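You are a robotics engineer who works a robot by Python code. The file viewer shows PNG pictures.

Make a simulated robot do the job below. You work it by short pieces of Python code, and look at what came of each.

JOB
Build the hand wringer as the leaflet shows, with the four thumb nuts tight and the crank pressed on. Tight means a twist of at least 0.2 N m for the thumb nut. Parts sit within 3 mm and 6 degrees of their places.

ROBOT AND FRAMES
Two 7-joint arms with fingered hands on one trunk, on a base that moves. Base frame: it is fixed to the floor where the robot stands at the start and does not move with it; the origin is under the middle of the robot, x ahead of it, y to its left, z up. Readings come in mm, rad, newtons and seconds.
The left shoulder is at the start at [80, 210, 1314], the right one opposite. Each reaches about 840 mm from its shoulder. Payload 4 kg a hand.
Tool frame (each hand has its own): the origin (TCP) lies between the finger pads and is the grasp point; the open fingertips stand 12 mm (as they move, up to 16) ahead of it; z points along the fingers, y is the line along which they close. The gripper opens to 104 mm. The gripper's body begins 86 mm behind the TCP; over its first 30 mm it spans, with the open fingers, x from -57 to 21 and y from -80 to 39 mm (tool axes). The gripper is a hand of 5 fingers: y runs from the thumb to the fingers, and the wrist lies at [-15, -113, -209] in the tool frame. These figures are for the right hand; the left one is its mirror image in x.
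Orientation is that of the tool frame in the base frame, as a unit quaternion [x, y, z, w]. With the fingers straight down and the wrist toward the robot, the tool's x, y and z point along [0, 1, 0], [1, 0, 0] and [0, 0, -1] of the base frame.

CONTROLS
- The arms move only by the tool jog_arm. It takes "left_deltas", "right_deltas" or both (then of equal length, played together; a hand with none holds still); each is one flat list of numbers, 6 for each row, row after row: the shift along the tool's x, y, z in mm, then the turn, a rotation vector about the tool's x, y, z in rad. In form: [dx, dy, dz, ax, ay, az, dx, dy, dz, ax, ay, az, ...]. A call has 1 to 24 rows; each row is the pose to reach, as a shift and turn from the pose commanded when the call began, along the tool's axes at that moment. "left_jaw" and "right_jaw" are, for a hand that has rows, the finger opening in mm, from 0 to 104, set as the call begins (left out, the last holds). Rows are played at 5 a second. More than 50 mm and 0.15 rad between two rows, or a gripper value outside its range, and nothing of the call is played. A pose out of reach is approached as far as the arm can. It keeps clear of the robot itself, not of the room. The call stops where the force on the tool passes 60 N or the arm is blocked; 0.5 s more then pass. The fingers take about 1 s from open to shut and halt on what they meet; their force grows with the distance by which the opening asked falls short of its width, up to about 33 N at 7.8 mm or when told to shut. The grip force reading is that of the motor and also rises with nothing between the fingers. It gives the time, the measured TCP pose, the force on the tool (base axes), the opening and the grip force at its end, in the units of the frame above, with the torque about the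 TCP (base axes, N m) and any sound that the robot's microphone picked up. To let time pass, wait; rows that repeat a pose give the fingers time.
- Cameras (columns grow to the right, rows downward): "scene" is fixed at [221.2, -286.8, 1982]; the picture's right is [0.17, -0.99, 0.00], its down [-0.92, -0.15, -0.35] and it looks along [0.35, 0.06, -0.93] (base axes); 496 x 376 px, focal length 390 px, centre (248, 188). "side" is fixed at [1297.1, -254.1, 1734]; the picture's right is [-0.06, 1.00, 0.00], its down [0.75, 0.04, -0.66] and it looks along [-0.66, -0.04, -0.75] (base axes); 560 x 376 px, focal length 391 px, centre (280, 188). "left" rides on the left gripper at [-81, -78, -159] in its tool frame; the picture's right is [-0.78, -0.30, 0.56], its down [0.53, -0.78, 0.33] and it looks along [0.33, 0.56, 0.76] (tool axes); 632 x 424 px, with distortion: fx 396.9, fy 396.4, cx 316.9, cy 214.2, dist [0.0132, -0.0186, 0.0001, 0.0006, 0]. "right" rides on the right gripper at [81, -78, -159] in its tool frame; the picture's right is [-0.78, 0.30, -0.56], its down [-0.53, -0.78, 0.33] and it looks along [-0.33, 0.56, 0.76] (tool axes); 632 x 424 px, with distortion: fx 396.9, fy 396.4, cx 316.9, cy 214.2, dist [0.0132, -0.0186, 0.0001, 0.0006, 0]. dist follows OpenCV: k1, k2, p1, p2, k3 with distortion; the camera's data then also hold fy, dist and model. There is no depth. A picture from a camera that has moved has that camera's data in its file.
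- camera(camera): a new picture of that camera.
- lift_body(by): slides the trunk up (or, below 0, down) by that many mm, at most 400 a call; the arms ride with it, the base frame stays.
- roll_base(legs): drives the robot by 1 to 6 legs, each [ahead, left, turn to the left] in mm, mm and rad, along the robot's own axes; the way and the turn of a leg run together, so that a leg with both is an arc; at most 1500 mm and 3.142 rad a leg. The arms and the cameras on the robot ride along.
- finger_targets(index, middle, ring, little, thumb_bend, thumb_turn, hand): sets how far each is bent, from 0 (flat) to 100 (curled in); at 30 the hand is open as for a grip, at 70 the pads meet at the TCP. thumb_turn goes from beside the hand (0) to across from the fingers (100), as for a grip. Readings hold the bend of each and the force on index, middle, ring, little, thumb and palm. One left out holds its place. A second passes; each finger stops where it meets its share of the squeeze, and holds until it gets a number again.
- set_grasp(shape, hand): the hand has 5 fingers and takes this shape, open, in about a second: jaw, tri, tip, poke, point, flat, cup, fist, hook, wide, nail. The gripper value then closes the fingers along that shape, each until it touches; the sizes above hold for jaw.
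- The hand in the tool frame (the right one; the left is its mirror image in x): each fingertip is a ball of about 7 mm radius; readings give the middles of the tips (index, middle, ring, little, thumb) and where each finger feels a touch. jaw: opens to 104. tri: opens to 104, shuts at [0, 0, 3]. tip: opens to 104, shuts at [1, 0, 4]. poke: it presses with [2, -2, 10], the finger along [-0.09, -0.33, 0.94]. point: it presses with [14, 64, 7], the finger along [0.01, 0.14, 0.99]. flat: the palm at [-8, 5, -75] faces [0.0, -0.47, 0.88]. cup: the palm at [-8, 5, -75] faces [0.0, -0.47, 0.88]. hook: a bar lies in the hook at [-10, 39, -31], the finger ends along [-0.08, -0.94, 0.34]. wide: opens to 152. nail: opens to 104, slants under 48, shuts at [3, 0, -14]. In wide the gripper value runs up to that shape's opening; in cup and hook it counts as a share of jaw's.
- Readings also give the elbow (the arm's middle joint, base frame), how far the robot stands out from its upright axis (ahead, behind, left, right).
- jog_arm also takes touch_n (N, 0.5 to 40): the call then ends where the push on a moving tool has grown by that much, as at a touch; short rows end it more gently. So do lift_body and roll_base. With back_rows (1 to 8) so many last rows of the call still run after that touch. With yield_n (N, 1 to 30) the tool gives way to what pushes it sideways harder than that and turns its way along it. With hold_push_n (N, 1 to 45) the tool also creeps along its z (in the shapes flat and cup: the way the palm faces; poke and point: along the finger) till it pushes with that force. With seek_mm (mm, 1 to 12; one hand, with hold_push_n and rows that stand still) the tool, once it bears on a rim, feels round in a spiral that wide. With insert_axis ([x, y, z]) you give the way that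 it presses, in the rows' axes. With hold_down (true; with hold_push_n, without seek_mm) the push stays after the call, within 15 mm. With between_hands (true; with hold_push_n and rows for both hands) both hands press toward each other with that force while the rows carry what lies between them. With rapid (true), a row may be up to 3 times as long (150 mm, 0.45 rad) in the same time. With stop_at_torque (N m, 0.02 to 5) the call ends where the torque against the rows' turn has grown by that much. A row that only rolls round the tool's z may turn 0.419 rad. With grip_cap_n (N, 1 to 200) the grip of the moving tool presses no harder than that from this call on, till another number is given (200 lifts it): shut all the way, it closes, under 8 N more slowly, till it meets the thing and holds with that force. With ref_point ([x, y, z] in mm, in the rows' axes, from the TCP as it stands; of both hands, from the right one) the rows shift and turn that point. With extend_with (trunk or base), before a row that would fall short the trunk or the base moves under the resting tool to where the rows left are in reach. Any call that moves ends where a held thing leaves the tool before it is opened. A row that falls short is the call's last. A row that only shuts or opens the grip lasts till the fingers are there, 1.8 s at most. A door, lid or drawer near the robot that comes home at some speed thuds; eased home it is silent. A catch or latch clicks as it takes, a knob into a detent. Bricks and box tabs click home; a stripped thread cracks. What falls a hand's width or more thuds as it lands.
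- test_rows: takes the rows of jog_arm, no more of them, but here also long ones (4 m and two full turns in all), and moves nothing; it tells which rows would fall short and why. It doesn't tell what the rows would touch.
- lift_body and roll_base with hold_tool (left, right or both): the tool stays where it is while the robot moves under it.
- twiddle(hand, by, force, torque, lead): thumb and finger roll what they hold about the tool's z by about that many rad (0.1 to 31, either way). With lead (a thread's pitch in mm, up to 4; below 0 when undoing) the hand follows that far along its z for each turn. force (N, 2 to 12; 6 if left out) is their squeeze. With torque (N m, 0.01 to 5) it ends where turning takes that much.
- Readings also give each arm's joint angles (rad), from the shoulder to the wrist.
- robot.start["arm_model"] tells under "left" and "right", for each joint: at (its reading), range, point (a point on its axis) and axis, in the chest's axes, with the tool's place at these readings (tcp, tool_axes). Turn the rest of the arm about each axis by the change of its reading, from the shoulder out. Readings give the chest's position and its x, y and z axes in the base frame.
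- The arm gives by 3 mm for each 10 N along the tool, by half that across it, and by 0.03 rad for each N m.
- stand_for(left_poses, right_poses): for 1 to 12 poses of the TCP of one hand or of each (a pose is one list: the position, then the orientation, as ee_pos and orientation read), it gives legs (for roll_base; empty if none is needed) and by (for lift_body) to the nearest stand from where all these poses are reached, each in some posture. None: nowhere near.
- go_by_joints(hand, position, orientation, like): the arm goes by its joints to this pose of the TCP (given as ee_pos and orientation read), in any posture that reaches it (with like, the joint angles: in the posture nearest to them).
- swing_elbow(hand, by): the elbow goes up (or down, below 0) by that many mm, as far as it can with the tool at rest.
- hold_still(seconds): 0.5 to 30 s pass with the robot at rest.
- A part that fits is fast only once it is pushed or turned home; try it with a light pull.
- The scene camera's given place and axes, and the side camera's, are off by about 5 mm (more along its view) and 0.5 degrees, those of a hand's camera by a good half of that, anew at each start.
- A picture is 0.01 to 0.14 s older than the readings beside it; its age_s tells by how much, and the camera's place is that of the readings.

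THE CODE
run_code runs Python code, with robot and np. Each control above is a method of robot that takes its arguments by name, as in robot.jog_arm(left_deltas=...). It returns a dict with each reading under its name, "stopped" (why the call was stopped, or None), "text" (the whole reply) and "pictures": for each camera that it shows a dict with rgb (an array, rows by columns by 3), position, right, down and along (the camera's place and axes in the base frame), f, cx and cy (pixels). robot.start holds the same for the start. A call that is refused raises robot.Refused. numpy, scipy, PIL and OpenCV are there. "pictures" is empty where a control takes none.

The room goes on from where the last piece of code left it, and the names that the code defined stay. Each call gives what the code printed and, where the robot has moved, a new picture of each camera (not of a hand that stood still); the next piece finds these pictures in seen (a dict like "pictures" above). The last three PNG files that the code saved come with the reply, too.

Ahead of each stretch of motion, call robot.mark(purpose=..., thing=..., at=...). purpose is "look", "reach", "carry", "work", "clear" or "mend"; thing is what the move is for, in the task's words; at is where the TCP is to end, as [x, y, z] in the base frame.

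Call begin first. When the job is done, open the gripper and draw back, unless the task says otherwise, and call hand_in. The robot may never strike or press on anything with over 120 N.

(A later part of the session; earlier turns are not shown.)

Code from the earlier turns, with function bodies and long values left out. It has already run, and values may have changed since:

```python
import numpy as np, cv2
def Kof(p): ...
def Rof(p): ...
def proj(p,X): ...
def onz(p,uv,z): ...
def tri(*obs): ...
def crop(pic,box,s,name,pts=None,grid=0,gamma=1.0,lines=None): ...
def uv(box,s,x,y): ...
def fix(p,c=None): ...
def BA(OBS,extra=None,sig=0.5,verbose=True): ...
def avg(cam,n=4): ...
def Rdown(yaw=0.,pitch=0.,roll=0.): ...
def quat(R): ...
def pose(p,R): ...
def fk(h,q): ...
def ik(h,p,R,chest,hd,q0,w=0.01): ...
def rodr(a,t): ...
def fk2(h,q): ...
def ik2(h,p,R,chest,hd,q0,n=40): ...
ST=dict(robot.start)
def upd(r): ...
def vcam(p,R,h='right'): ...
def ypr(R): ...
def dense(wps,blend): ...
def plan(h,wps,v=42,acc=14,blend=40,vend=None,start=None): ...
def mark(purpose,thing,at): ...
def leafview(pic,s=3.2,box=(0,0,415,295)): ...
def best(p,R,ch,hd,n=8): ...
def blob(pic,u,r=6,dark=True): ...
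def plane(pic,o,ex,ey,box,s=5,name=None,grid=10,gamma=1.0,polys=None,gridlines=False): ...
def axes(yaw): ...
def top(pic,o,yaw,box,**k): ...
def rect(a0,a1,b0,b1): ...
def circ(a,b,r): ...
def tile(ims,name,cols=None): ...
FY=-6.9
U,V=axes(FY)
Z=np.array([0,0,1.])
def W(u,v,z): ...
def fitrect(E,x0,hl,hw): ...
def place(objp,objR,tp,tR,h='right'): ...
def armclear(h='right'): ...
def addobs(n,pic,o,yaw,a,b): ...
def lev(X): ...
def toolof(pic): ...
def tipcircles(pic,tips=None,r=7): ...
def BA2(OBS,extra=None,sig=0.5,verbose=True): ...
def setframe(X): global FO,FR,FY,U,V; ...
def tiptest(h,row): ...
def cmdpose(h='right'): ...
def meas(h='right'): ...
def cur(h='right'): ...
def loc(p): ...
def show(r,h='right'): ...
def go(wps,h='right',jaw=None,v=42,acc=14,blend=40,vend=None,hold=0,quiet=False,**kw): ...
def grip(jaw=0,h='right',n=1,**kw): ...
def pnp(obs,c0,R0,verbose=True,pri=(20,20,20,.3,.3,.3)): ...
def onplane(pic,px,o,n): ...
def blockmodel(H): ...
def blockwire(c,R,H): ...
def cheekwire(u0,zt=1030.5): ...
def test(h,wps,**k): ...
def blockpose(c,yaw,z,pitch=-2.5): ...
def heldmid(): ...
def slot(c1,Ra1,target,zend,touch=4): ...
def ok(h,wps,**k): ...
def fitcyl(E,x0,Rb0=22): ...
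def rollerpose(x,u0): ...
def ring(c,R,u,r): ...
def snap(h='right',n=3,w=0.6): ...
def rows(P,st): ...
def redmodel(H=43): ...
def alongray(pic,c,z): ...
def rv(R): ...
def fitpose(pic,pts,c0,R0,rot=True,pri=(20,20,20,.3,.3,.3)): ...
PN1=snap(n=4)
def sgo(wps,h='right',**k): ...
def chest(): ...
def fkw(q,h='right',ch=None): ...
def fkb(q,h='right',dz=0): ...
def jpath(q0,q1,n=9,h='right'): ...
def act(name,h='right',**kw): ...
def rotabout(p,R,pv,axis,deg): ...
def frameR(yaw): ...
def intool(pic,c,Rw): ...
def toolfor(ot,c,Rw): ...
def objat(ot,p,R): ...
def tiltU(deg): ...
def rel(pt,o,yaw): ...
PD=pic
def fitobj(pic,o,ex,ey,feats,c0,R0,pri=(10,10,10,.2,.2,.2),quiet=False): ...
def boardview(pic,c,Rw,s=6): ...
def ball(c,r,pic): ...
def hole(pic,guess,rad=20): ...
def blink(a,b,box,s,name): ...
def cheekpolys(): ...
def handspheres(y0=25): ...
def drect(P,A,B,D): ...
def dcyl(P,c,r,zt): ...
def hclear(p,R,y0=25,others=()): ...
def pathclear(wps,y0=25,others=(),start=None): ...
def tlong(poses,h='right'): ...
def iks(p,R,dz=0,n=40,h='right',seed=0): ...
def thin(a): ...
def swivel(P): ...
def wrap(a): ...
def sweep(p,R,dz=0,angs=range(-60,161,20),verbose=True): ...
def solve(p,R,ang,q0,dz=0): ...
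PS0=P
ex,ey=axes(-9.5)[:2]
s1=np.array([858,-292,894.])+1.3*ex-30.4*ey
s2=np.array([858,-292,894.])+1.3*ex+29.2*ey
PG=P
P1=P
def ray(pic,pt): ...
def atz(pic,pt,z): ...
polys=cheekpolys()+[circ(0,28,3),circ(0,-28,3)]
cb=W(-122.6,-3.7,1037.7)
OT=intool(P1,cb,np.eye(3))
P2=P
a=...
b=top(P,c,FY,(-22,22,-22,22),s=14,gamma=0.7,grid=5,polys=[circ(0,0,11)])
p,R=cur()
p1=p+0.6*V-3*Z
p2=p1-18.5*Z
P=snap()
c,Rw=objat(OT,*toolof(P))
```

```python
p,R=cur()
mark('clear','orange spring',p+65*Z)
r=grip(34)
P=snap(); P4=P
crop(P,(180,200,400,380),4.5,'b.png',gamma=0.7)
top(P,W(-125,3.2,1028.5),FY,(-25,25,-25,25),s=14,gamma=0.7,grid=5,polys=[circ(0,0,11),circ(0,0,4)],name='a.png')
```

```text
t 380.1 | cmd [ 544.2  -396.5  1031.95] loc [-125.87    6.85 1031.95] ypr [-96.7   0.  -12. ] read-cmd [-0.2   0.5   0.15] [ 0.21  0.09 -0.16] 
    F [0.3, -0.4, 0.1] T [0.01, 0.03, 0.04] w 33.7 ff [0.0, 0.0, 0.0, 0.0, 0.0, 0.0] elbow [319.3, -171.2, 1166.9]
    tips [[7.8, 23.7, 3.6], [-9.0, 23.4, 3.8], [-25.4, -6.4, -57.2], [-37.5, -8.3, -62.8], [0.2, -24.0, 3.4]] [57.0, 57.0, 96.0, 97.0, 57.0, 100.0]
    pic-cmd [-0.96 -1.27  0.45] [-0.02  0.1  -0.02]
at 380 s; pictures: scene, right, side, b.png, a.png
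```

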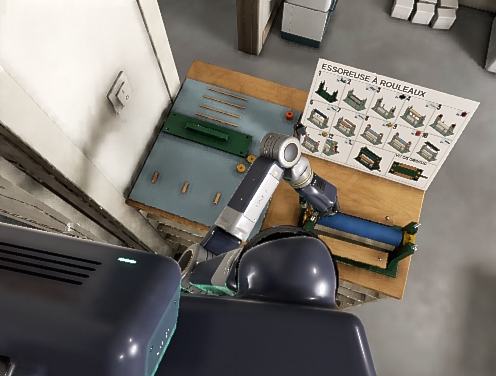

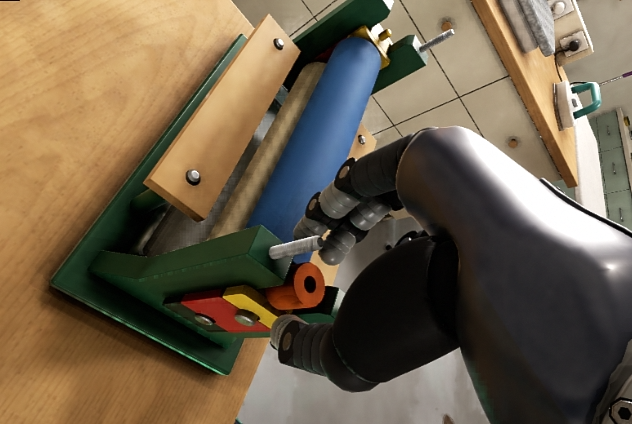

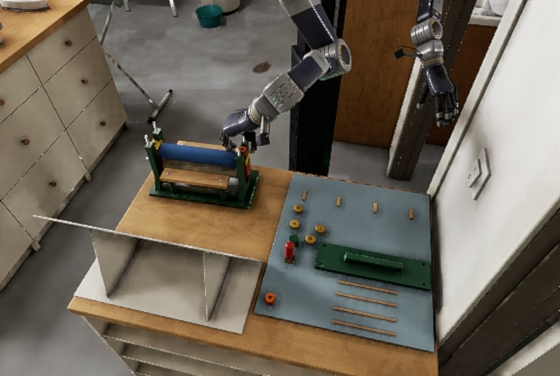

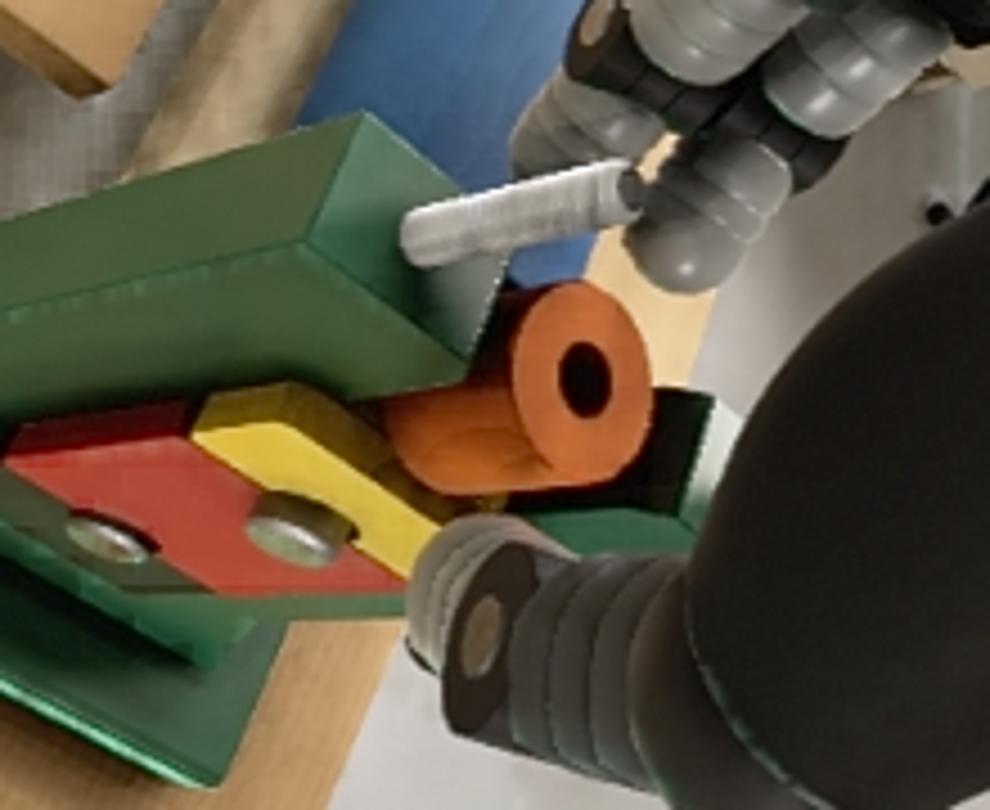

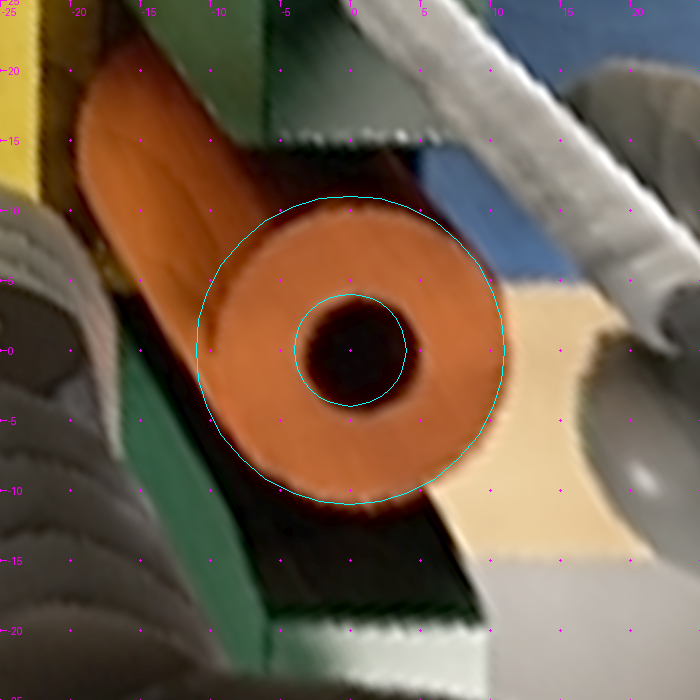

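```python
s2t=atz(PS0,s2,890.2); print(s2t)
p,R=cur()
for yaw,roll in ((-5,-14),(0,-15),(5,-16),(-15,-13)):
    RS2=Rdown(yaw,0,roll)
    g=np.array([s2t[0],s2t[1],882.5])-RS2@np.array([-0.3,1,3.7])
    wps=[(p+[0,0,68],R,22),(p+[50,8,70],R,30),(np.array([720,-300,1065.]),Rdown(-40,0,-13)),(g+[-25,22,115],RS2),(g+[-2,4,36],RS2,12),(g,RS2)]
    print(yaw,roll,g,pathclear(wps)[3:],ok('right',wps))
```

```text
[ 889.8  -299.16  890.2 ]
-5 -14 [ 888.91 -297.89  886.02] [array([27., 64.]), array([18., 46.]), array([15., 35.])] (19, 'every row is in reach')
0 -15 [ 888.8  -297.91  886.  ] [array([29., 64.]), array([20., 45.]), array([15., 33.])] (20, 'every row is in reach')
5 -16 [ 888.69 -297.94  885.97] [array([32., 64.]), array([21., 45.]), array([14., 32.])] (20, 'every row is in reach')
-15 -13 [ 889.12 -297.81  886.04] [array([25., 63.]), array([15., 48.]), array([16., 39.])] (18, 'every row is in reach')
at 380 s; pictures: scene, side
```

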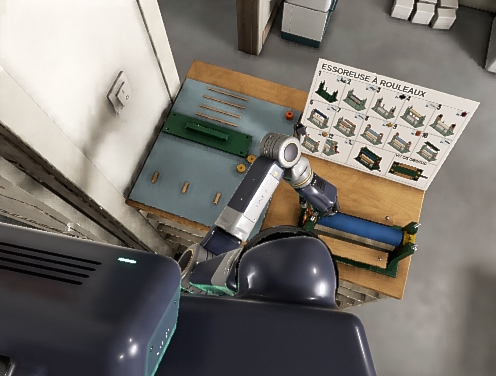

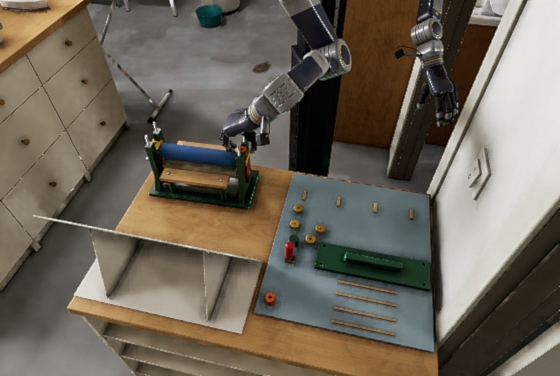

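```python
p,R=cur()
RS2=Rdown(-15,0,-13)
g=np.array([s2t[0],s2t[1],883.2])-RS2@np.array([-0.3,1,3.7])
mark('reach','orange spring',g)
wps=[(p+[0,0,68],R,22),(p+[50,8,70],R,30),(np.array([720,-300,1065.]),Rdown(-45,0,-13)),(g+[-25,22,115],RS2),(g+[-1,3,34],RS2)]
r=sgo(wps,jaw=38)
P=snap(); PS2=P
top(P,s2t,-9.5,(-35,35,-35,35),s=10,name='a.png',gamma=0.8,polys=[circ(0,0,11),circ(0,0,4)])
print(ST['right_joint angles'],ST['chest position'])
```

```text
t 384.3 | cmd [ 888.12 -294.81  920.74] loc [-266.73  336.68  920.74] ypr [-15.   0. -13.] read-cmd [-0.12  0.81  0.06] [0.09 0.24 0.  ] 
    F [-0.2, 0.4, -0.2] T [0.0, 0.0, 0.0] w 37.2 ff [0.0, 0.0, 0.1, 0.1, 0.1, 0.0] elbow [501.9, -234.7, 1231.2]
    pic-cmd [-0.17  1.57  0.09] [0.14 0.09 0.12]
[0.017, 0.899, 0.819, 0.374, -1.26, -0.677, 0.602] [147.5, -150.7, 1428.4]
at 384 s; pictures: scene, right, side, a.png
```

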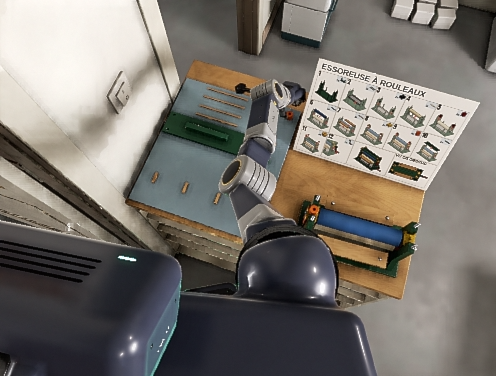

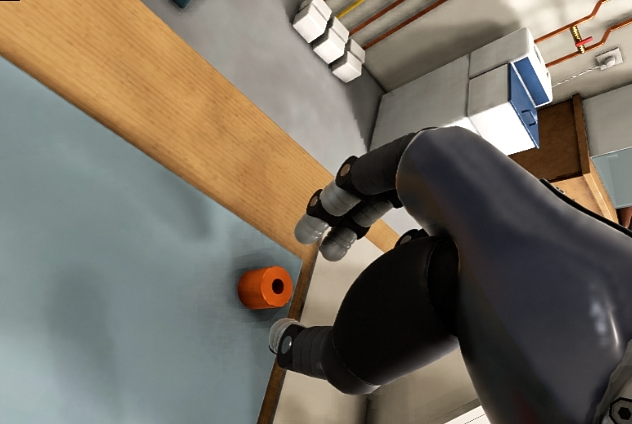

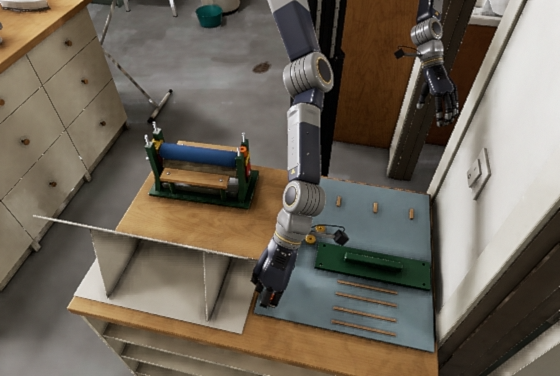

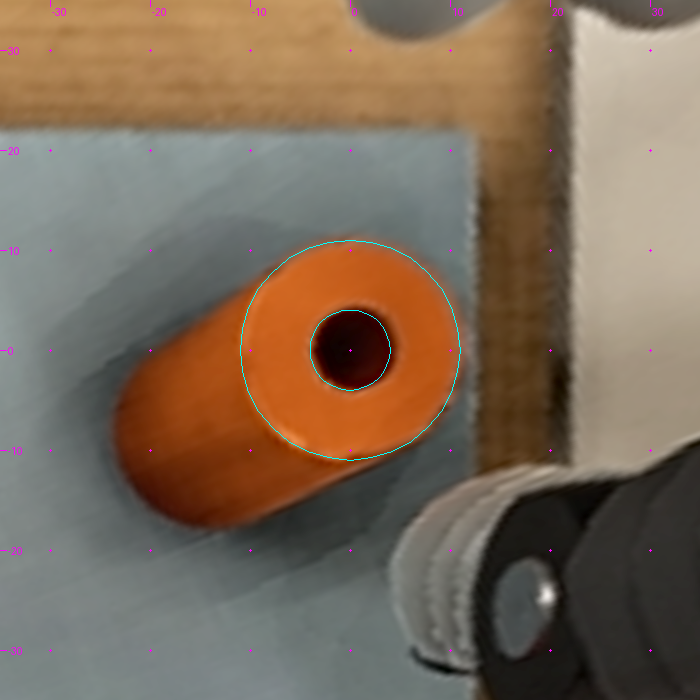

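```python
p,R=cur(); off=toolof(PS2)[0]-p; off[2]=0
s2m=s2t+0.4*ex+0.2*ey
g=np.array([s2m[0],s2m[1],883.2])-RS2@np.array([-0.6,1,3.7])-off
r=sgo([(g+[0,0,16],R,8),(g,R)],v=14,acc=7,touch_n=5)
if not r['stopped']:
    r=grip(6,grip_cap_n=9)
P=snap(); PG=P
top(P,s2m,-9.5,(-35,35,-35,35),s=10,name='a.png',gamma=0.8,polys=[circ(0,0,11),circ(0,0,4)])
```

```text
t 386.1 | cmd [ 889.44 -298.9   886.67] loc [-262.83  338.45  886.67] ypr [-15.   0. -13.] read-cmd [-1.34  0.1  -1.67] [0.09 0.24 0.  ] 
    F [0.6, -0.6, -0.6] T [0.0, 0.0, -0.01] w 37.2 ff [0.0, 0.1, 0.0, 0.0, 0.0, 0.0] elbow [527.8, -269.1, 1244.0]
t 387.4 | cmd [ 889.44 -298.9   886.67] loc [-262.83  338.45  886.67] ypr [-15.   0. -13.] read-cmd [-1.14 -0.2  -1.57] [0.16 0.15 0.01] 
    F [-0.6, -0.2, 1.1] T [-0.01, 0.01, 0.03] w 16.6 ff [4.0, 3.5, 0.0, 0.0, 7.2, 0.1] elbow [527.8, -269.1, 1244.0]
    tips [[8.6, 14.1, 4.1], [-7.6, 14.6, 2.8], [-24.9, -6.9, -61.2], [-35.0, -8.9, -67.1], [0.5, -15.5, 2.2]] [64.0, 65.0, 99.0, 100.0, 63.0, 100.0]
    pic-cmd [-1.37 -0.26  0.58] [0.26 0.08 0.12]
at 387 s; pictures: scene, right, side, a.png
```

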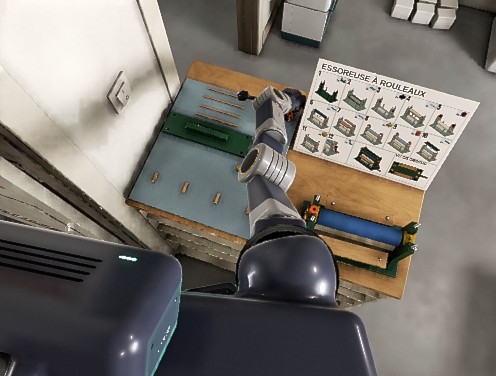

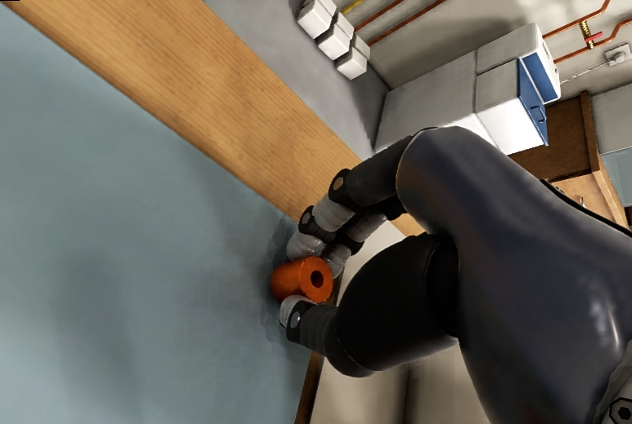

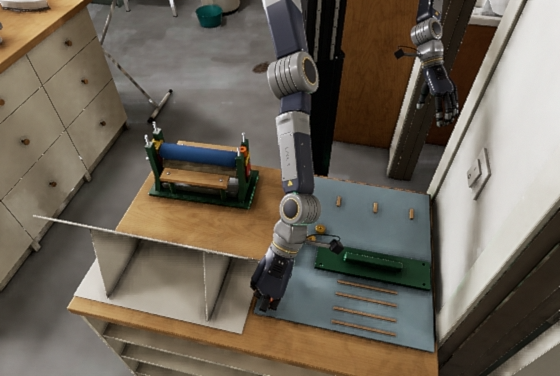

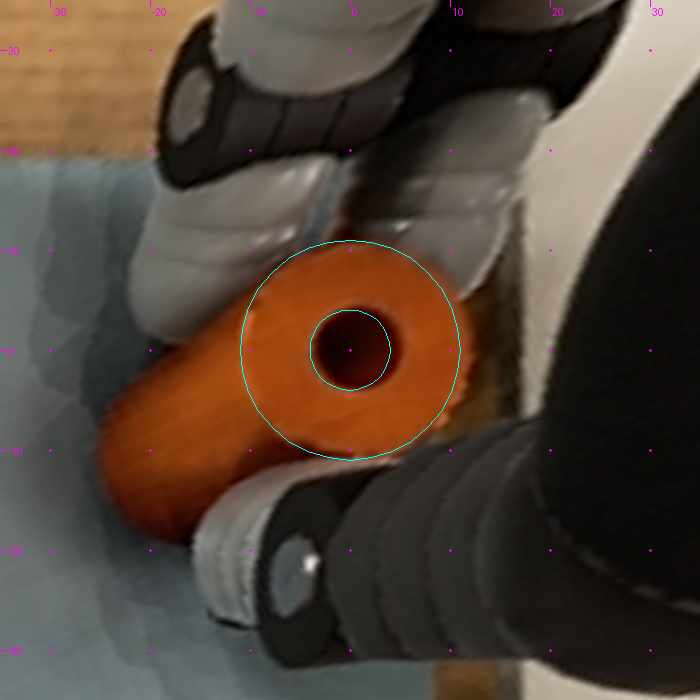

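```python
p,R=cur()
OT=intool(PG,s2m+0.9*ex+0.3*ey-21*Z,np.eye(3)); print(OT[0])
RR=Rdown(FY-90-4,0,-13)
tg=W(125.3,2.0,1034)-RR@OT[0]
wps=[(p+[0,0,20],R,10),(p+[-20,14,105],R),(np.array([750,-330,1070.]),Rdown(-35,0,-13)),(np.array([tg[0]+55,tg[1]+50,1100]),Rdown(-90,0,-13),35),(np.array([tg[0],tg[1],1100]),RR,22),(tg,RR)]
print(pathclear(wps)); print(ok('right',wps,v=32,acc=9))
mark('carry','orange spring',W(125,0,1027))
r=sgo(wps,v=32,acc=9)
P=snap(); P1=P
blink(PG,P,(240,220,380,350),6,'c.png')
c,Rw=objat(OT,*toolof(P)); print(loc(c),ypr(toolof(P)[1]),Rw[:,2])
a=top(P,W(125,0,1007.5),FY,(-22,22,-22,22),s=14,gamma=0.7,grid=5,polys=[circ(0,0,3.1),rect(-13.8,13.8,-19.5,19.5),rect(-8.6,8.6,-12.5,12.5)])
b=top(P,c,FY,(-22,22,-22,22),s=14,gamma=0.7,grid=5,polys=[circ(0,0,11)])
d=top(P,c+21*Z,FY,(-22,22,-22,22),s=14,gamma=0.7,grid=5,polys=[circ(0,0,11),circ(0,0,4)])
e=top(P,W(125,25,1030.5),FY,(-22,22,-22,22),s=14,gamma=0.7,grid=5,polys=[rect(-7.8,7.8,-8.4,15),circ(0,3,3)])
tile([a,b,d,e],'a.png',cols=2)
print(ST['right_joint angles'],armclear())
```

```text
[ 2.95  1.82 17.6 ]
[array([14., 40.]), array([11., 46.]), array([13., 65.]), array([ 92., 130.]), array([215., 366.]), array([214., 397.])]
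(25, 'every row is in reach')
t 393.4 | cmd [ 511.67 -643.83 1051.81] loc [ 123.56    3.2  1051.81] ypr [-100.7   -0.   -13. ] read-cmd [-0.57  0.03 -0.61] [-0.26  0.29  0.06] 
    F [-0.3, -0.9, 0.2] T [-0.01, -0.03, -0.02] w 16.3 ff [4.0, 3.4, 0.0, 0.0, 6.9, 0.0] elbow [475.6, -259.7, 1195.7]
    pic-cmd [-0.85 -1.93  0.6 ] [-0.21  0.17  0.21]
[ 126.55    1.61 1034.36] [-100.6   -0.1  -13.1] [0. 0. 1.]
[0.12, 0.7, 1.372, 1.621, -1.204, -1.274, 0.494] (array([ 473., -258., 1194.]), array([ 562., -538., 1259.]), 161)
at 393 s; pictures: scene, right, side, c.png, a.png
```

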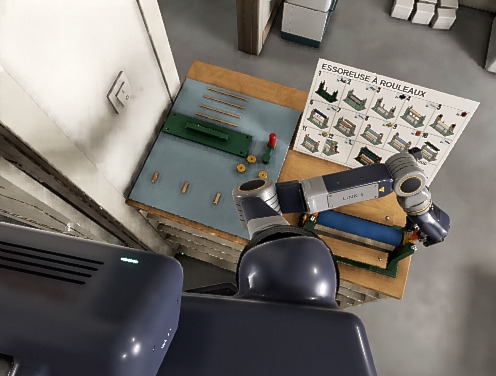

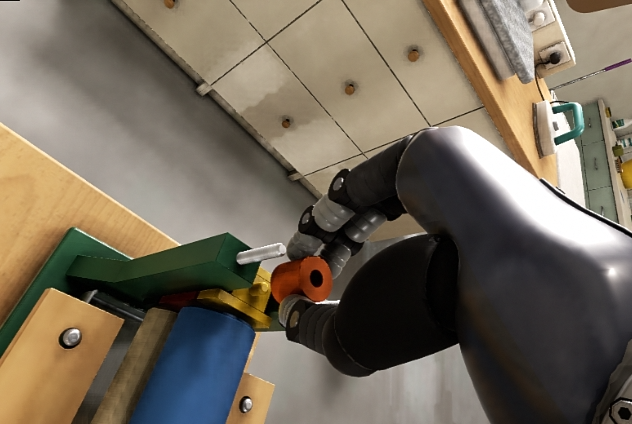

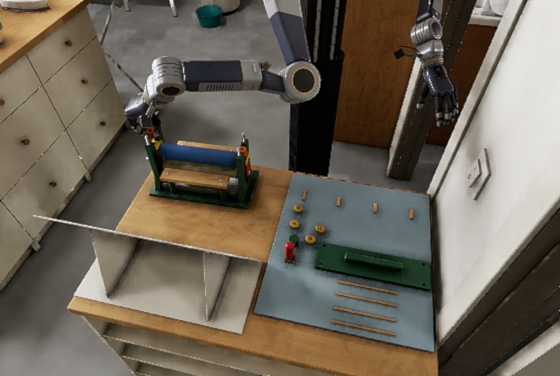

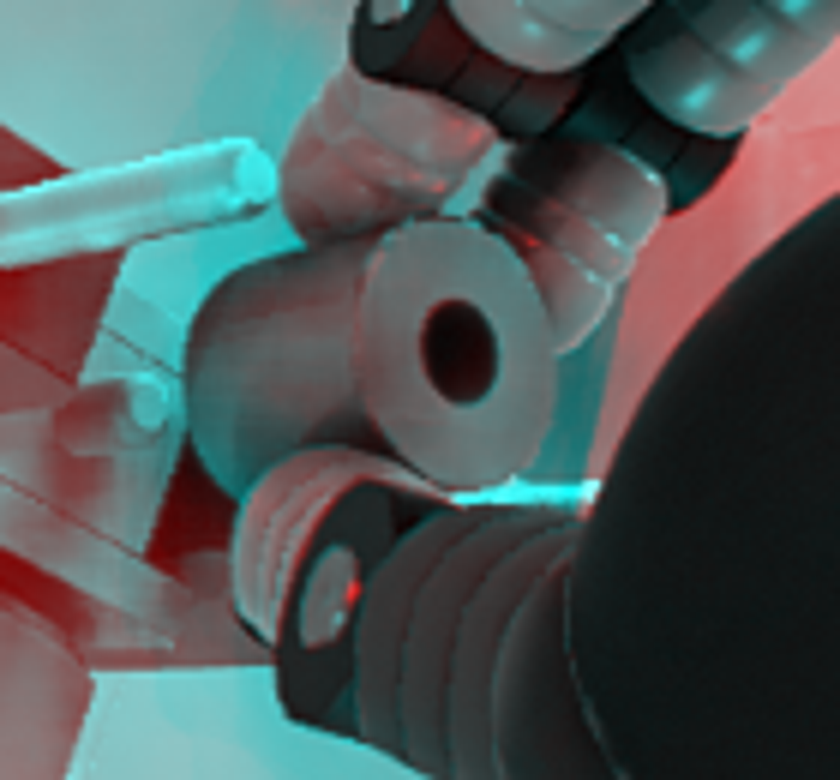

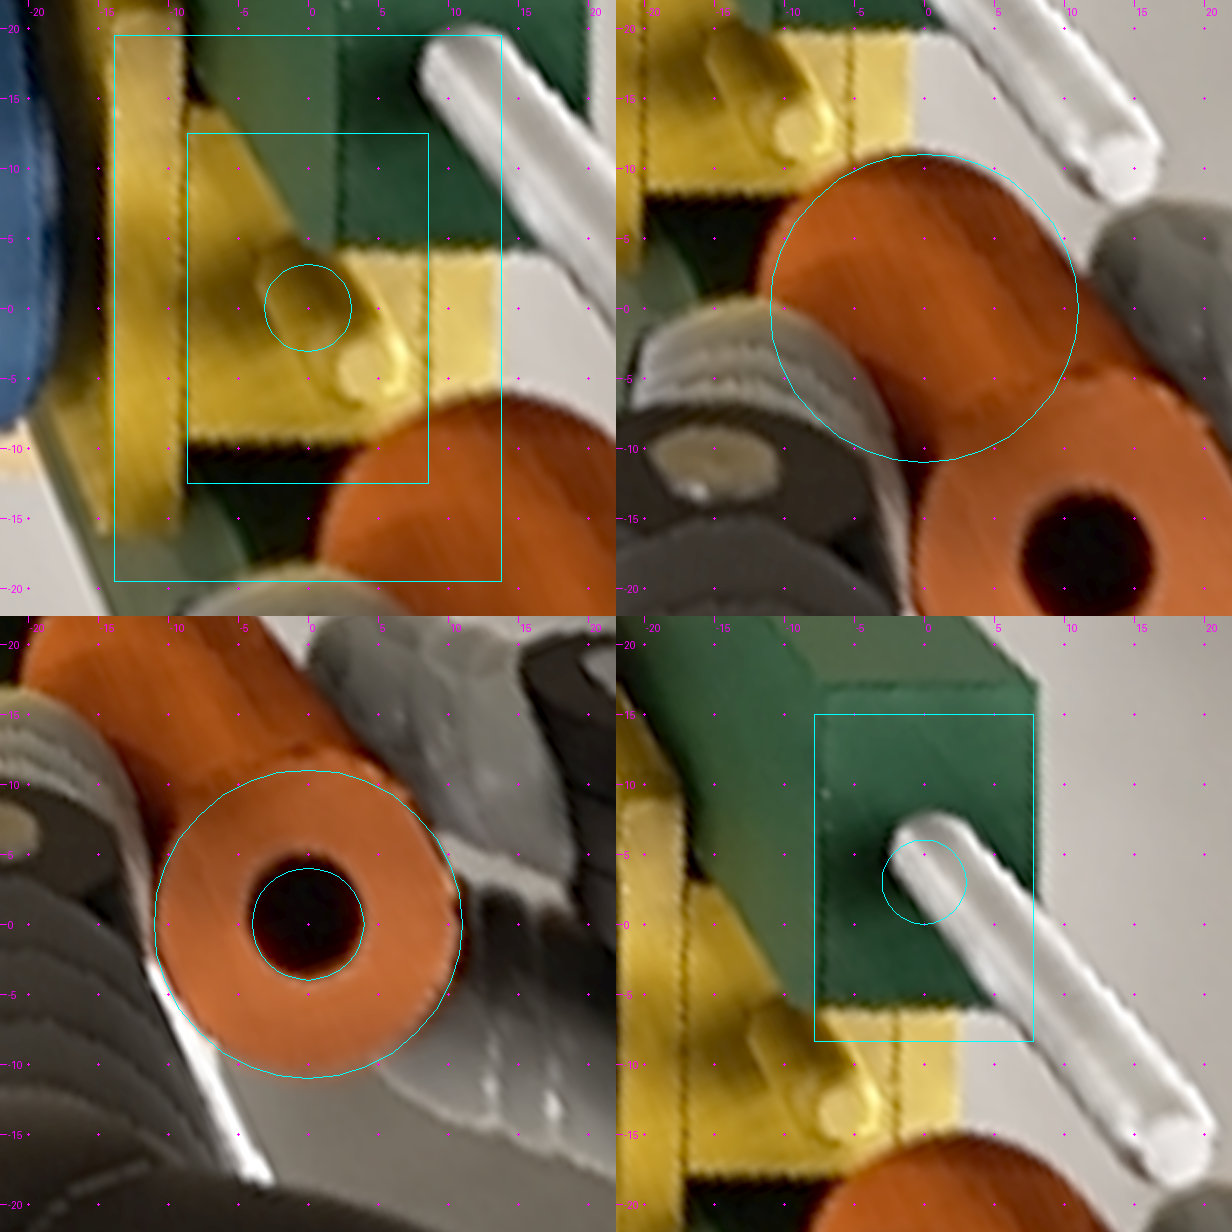

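```python
p,R=cur()
p1=p-1.1*U+1.0*V-6*Z; p2=p1-19*Z
r=sgo([(p1,R,1),(p2,R)],v=5,acc=4,touch_n=3)
P=snap(); P3=P
c,Rw=objat(OT,*toolof(P)); print(loc(c))
blink(P1,P,(240,220,380,350),6,'c.png')
crop(P,(180,200,400,380),4.5,'b.png',gamma=0.7)
```

```text
t 395.0 | cmd [ 512.79 -642.85 1026.81] loc [ 122.46    4.2  1026.81] ypr [-100.7   -0.   -13. ] read-cmd [-0.69 -0.75  0.39] [-0.14  0.28  0.05] 
    F [-0.2, -0.2, 1.1] T [0.03, 0.03, 0.03] w 16.3 ff [4.1, 3.3, 0.0, 0.0, 6.6, 0.1] elbow [467.5, -257.7, 1186.6]
    pic-cmd [-0.02 -1.14  1.51] [-0.32  0.09  0.25]
[ 124.93    3.07 1009.91]
at 395 s; pictures: scene, right, side, c.png, b.png
```

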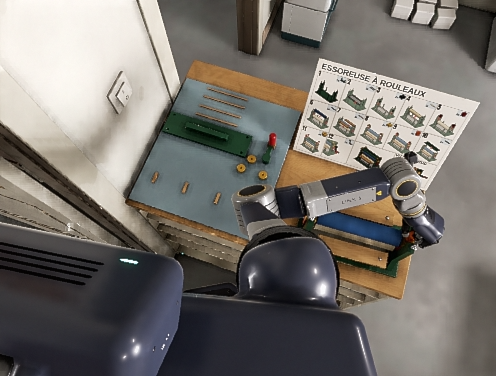

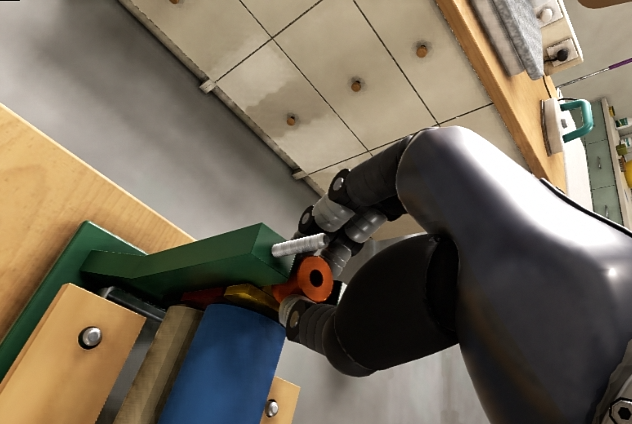

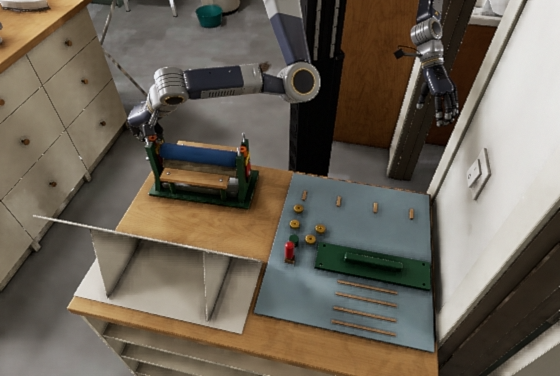

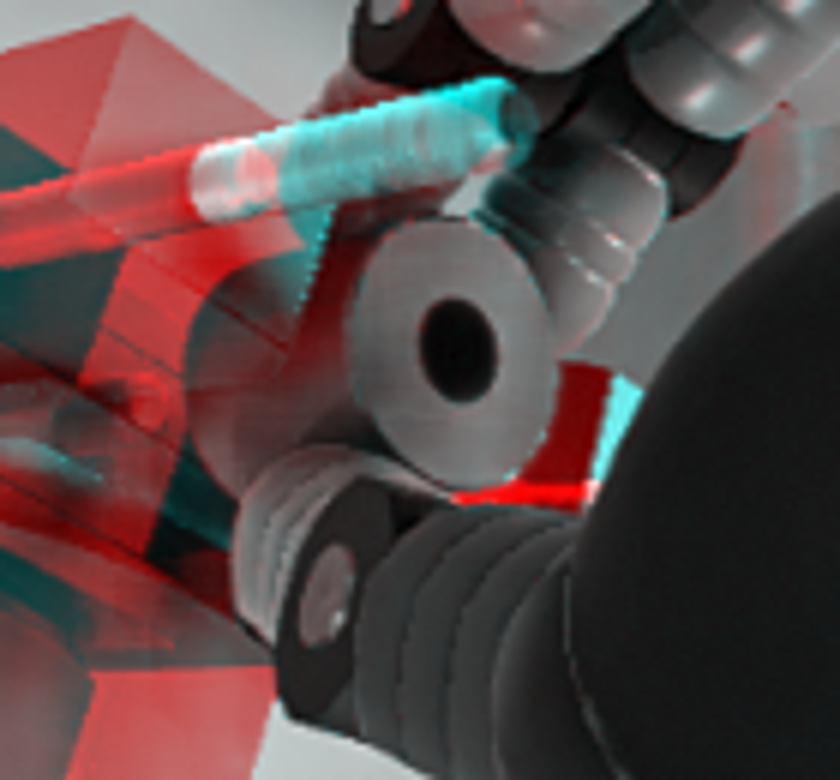

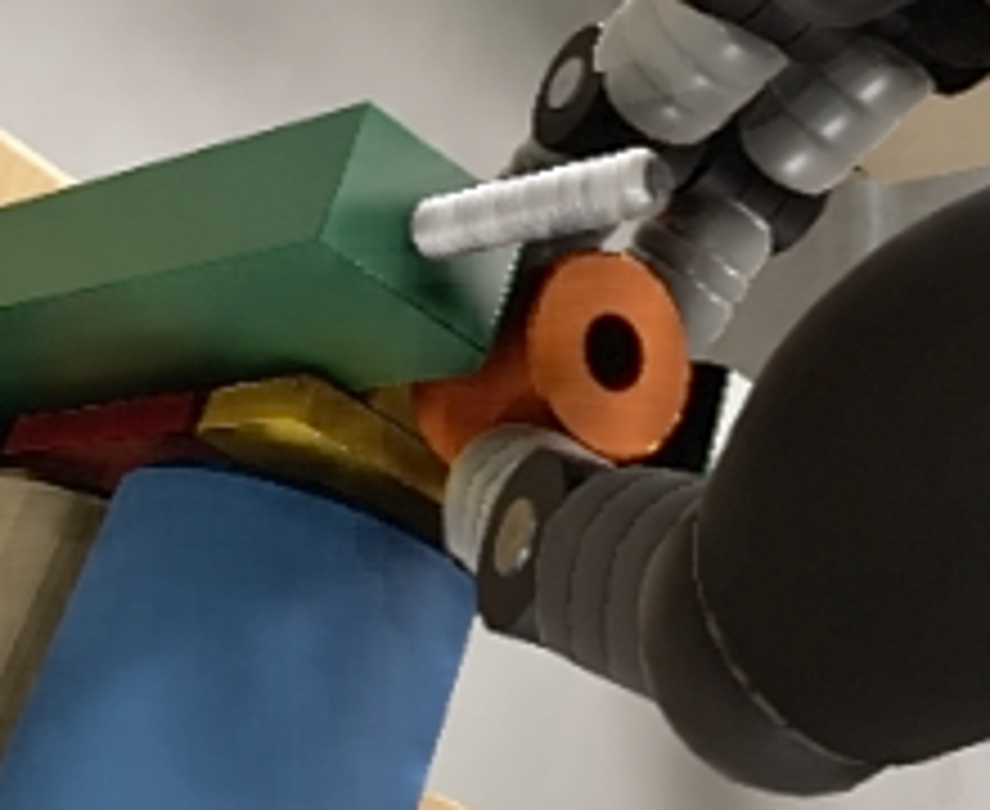

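```python
p,R=cur()
mark('clear','orange spring',p+70*Z)
r=grip(34)
P=snap(); P4=P
a=top(P,W(125,2.6,1029),FY,(-25,25,-25,25),s=10,gamma=0.7,grid=5,polys=[circ(0,0,11),circ(0,0,4)],name='a.png')
TPo=np.array([781.5,-50,884.])
pl=[rect(-140,140,-38,38)]+[circ(a_,b_,4) for a_ in(-125,125) for b_ in(-28,28)]
ims=[top(x,TPo,-9.5,(-165,165,-60,60),s=3.6,gamma=0.7,grid=20,polys=pl) for x in (PN1,PD,PS0)]
tile(ims,'b.png',cols=1)
for x in (PN1,PD,PS0): print(fix(x)['position'])
```

```text
t 396.5 | cmd [ 512.79 -642.85 1026.81] loc [ 122.46    4.2  1026.81] ypr [-100.7   -0.   -13. ] read-cmd [-0.19 -0.55 -0.01] [-0.24  0.29  0.17] 
    F [0.5, 0.8, -0.7] T [0.0, 0.01, 0.03] w 34.3 ff [0.0, 0.0, 0.0, 0.0, 0.1, 0.1] elbow [467.5, -257.7, 1186.6]
    tips [[8.7, 24.1, 3.4], [-8.7, 24.1, 3.7], [-25.3, -6.9, -56.3], [-36.4, -7.6, -64.2], [0.4, -25.1, 2.9]] [57.0, 57.0, 95.0, 98.0, 56.0, 100.0]
    pic-cmd [-0.2  -1.41  2.01] [-0.3   0.19  0.21]
[ 585.64 -158.27 1225.7 ]
[ 585.28  -93.55 1165.54]
[ 686.42 -232.44 1130.59]
at 397 s; pictures: scene, right, side, a.png, b.png
```

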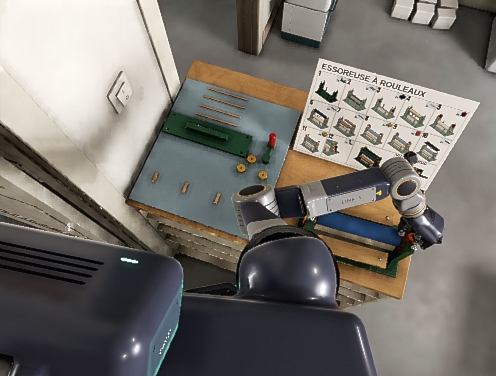

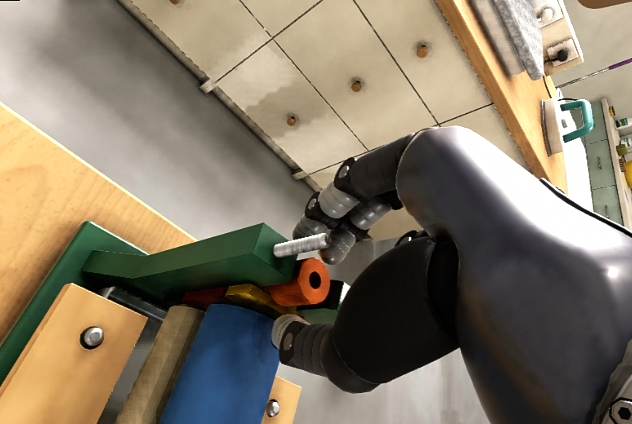

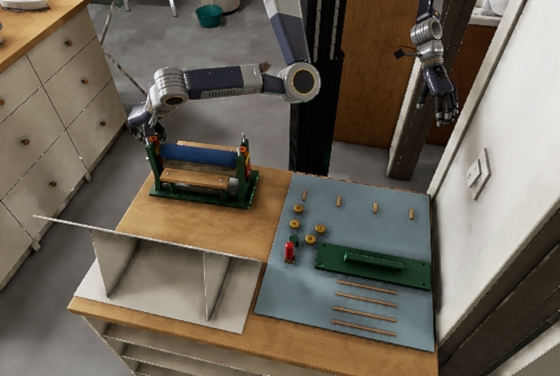

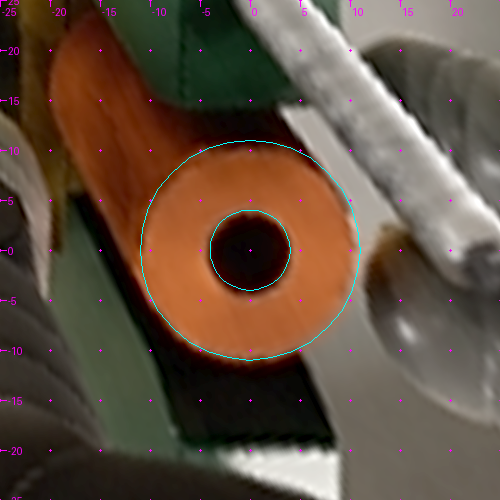

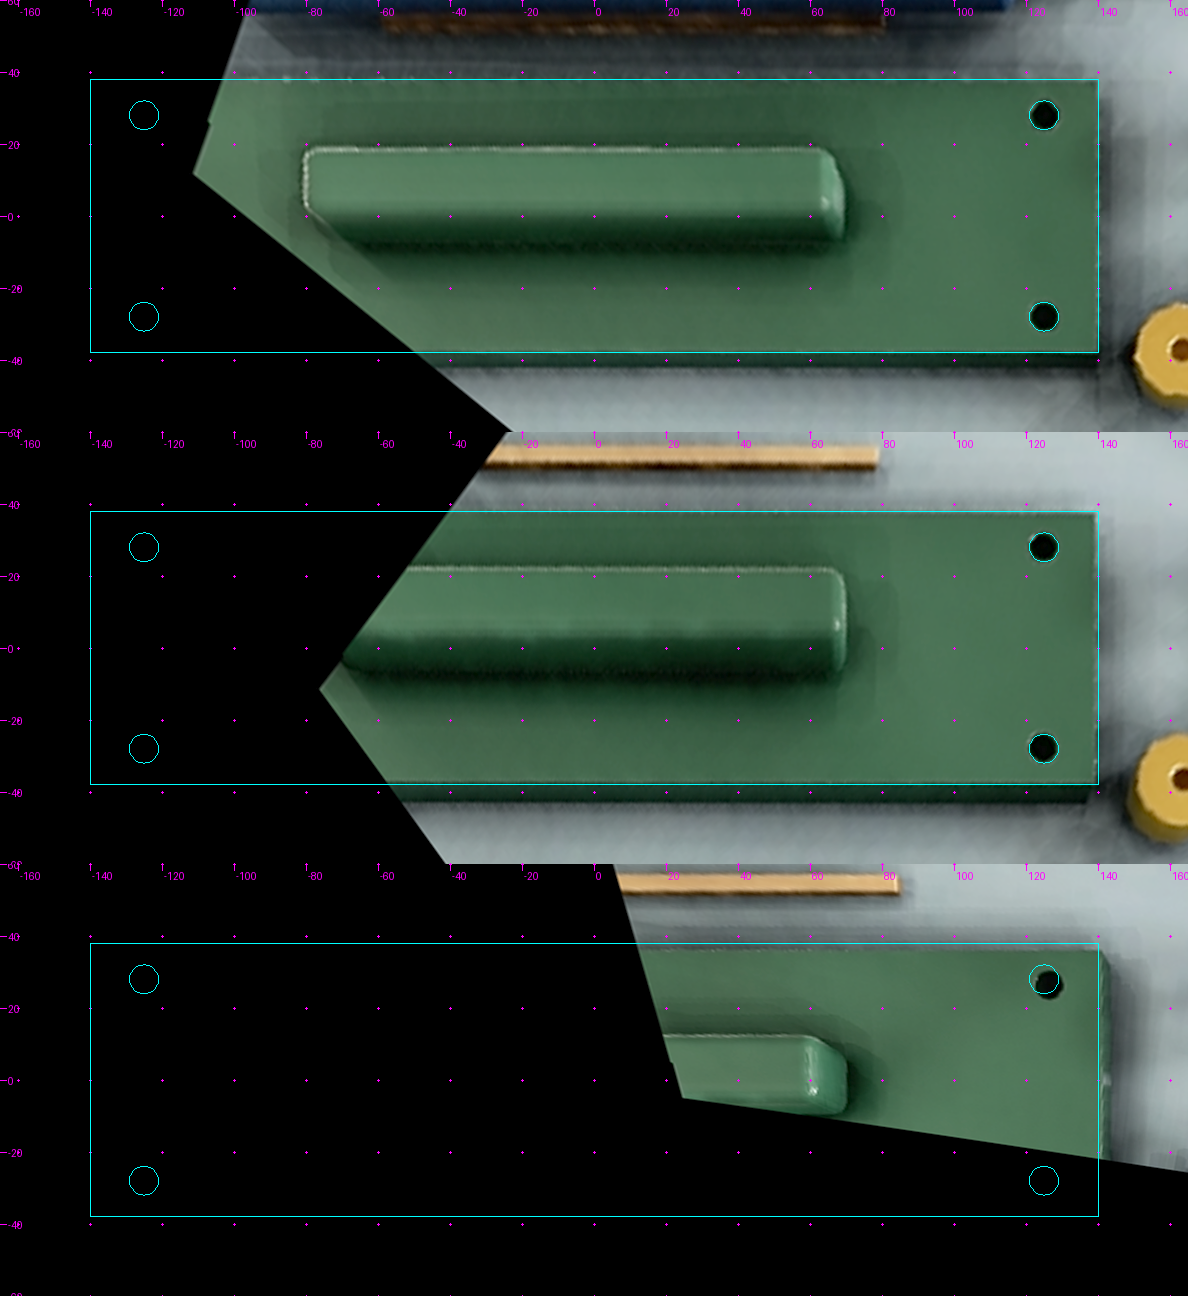

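```python
for nm,pp_,RR_ in [('pick',np.array([781.5,-50,897.5]),Rdown(-9.5)),('place',W(0,0,1052),Rdown(FY)),('over',W(0,0,1092),Rdown(FY)),('place180',W(0,0,1052),Rdown(FY+180))]:
    for dz in (0,39):
        o=sweep(pp_,RR_,dz,verbose=False)
        print(nm,dz,None if o is None else ' '.join(f"{a}:{m:.2f}(j{j})" for a,q,m,j in o))
p,R=cur()
tp=np.array([781.5,-50,897.5])
ch=[(p+[0,0,72],R),((640,-450,1100),Rdown(-60,0,-8)),((740,-200,1040),Rdown(-20)),(tp+[0,0,50],Rdown(-9.5)),(tp,Rdown(-9.5)),(tp+[0,0,40],Rdown(-9.5)),((740,-170,1020),Rdown(FY)),((640,-360,1095),Rdown(FY)),(W(0,60,1095),Rdown(FY)),(W(0,0,1092),Rdown(FY)),(W(0,0,1050),Rdown(FY))]
print(tlong(ch))
sd=avg('side',4); sc=avg('scene',4)
crop(sd,(290,215,450,310),7,'a.png',gamma=0.7)
crop(PS0,(0,130,160,230),6,'b.png',gamma=0.6)
crop(PG if False else PD,(0,0,632,424),1.8,'c.png',gamma=0.7)
```

```text
pick 0 -60:0.54(j4) -40:0.54(j4) -20:0.54(j4) 0:0.54(j4) 20:0.54(j4) 40:0.54(j4) 60:0.54(j4) 80:0.54(j4) 100:0.54(j4) 120:0.33(j3) 140:0.03(j3) 160:-0.27(j3)
pick 39 -60:0.27(j4) -40:0.27(j4) -20:0.27(j4) 0:0.27(j4) 20:0.27(j4) 40:0.27(j4) 60:0.27(j4) 80:0.27(j4) 100:0.27(j4) 120:0.27(j4) 140:0.06(j3) 160:-0.26(j3)
place 0 -60:-1.19(j1) -40:-1.21(j1) -20:-1.02(j1) 0:0.46(j6) 20:0.55(j4) 40:0.55(j4) 60:0.29(j2) 80:0.02(j2) 100:-0.23(j2) 120:-0.46(j2) 140:-0.64(j2) 160:-0.77(j2)
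place 39 -60:-1.23(j1) -40:-1.13(j1) -20:-0.83(j1) 0:0.48(j1) 20:0.64(j4) 40:0.59(j2) 60:0.33(j2) 80:0.08(j2) 100:-0.15(j2) 120:-0.35(j2) 140:-0.52(j2) 160:-0.63(j2)
over 0 -60:0.19(j6) -40:0.15(j6) -20:0.20(j6) 0:0.32(j6) 20:-0.92(j1) 40:-0.88(j1) 60:-0.80(j1) 80:-0.69(j1) 100:-0.56(j1) 120:-0.39(j1) 140:-0.17(j1) 160:-0.23(j3)
over 39 -60:-1.19(j1) -40:-1.21(j1) -20:-1.02(j1) 0:0.46(j6) 20:0.54(j4) 40:0.54(j4) 60:0.29(j2) 80:0.02(j2) 100:-0.23(j2) 120:-0.46(j2) 140:-0.65(j2) 160:-0.77(j2)
place180 0 -60:0.10(j6) -40:-0.12(j6) -20:-0.32(j6) 0:-0.45(j6) 20:-0.47(j6) 40:-0.38(j6) 60:-0.20(j6) 80:0.01(j6) 100:0.20(j7) 120:0.15(j7) 140:0.04(j7) 160:-0.24(j3)
place180 39 -60:0.16(j6) -40:-0.05(j6) -20:-0.22(j6) 0:-0.33(j6) 20:-0.35(j6) 40:-0.27(j6) 60:-0.12(j6) 80:0.08(j6) 100:0.17(j7) 120:0.13(j7) 140:0.03(j3) 160:-0.26(j3)
every row is in reach
right fingertips at the last pose, as now bent (base frame): [[548.0, -514.0, 1046.0], [546.0, -532.0, 1046.0], [513.0, -545.0, 1106.0], [511.0, -555.0, 1114.0], [498.0, -518.0, 1047.0]]
at 397 s; pictures: scene, side, a.png, b.png, c.png
```

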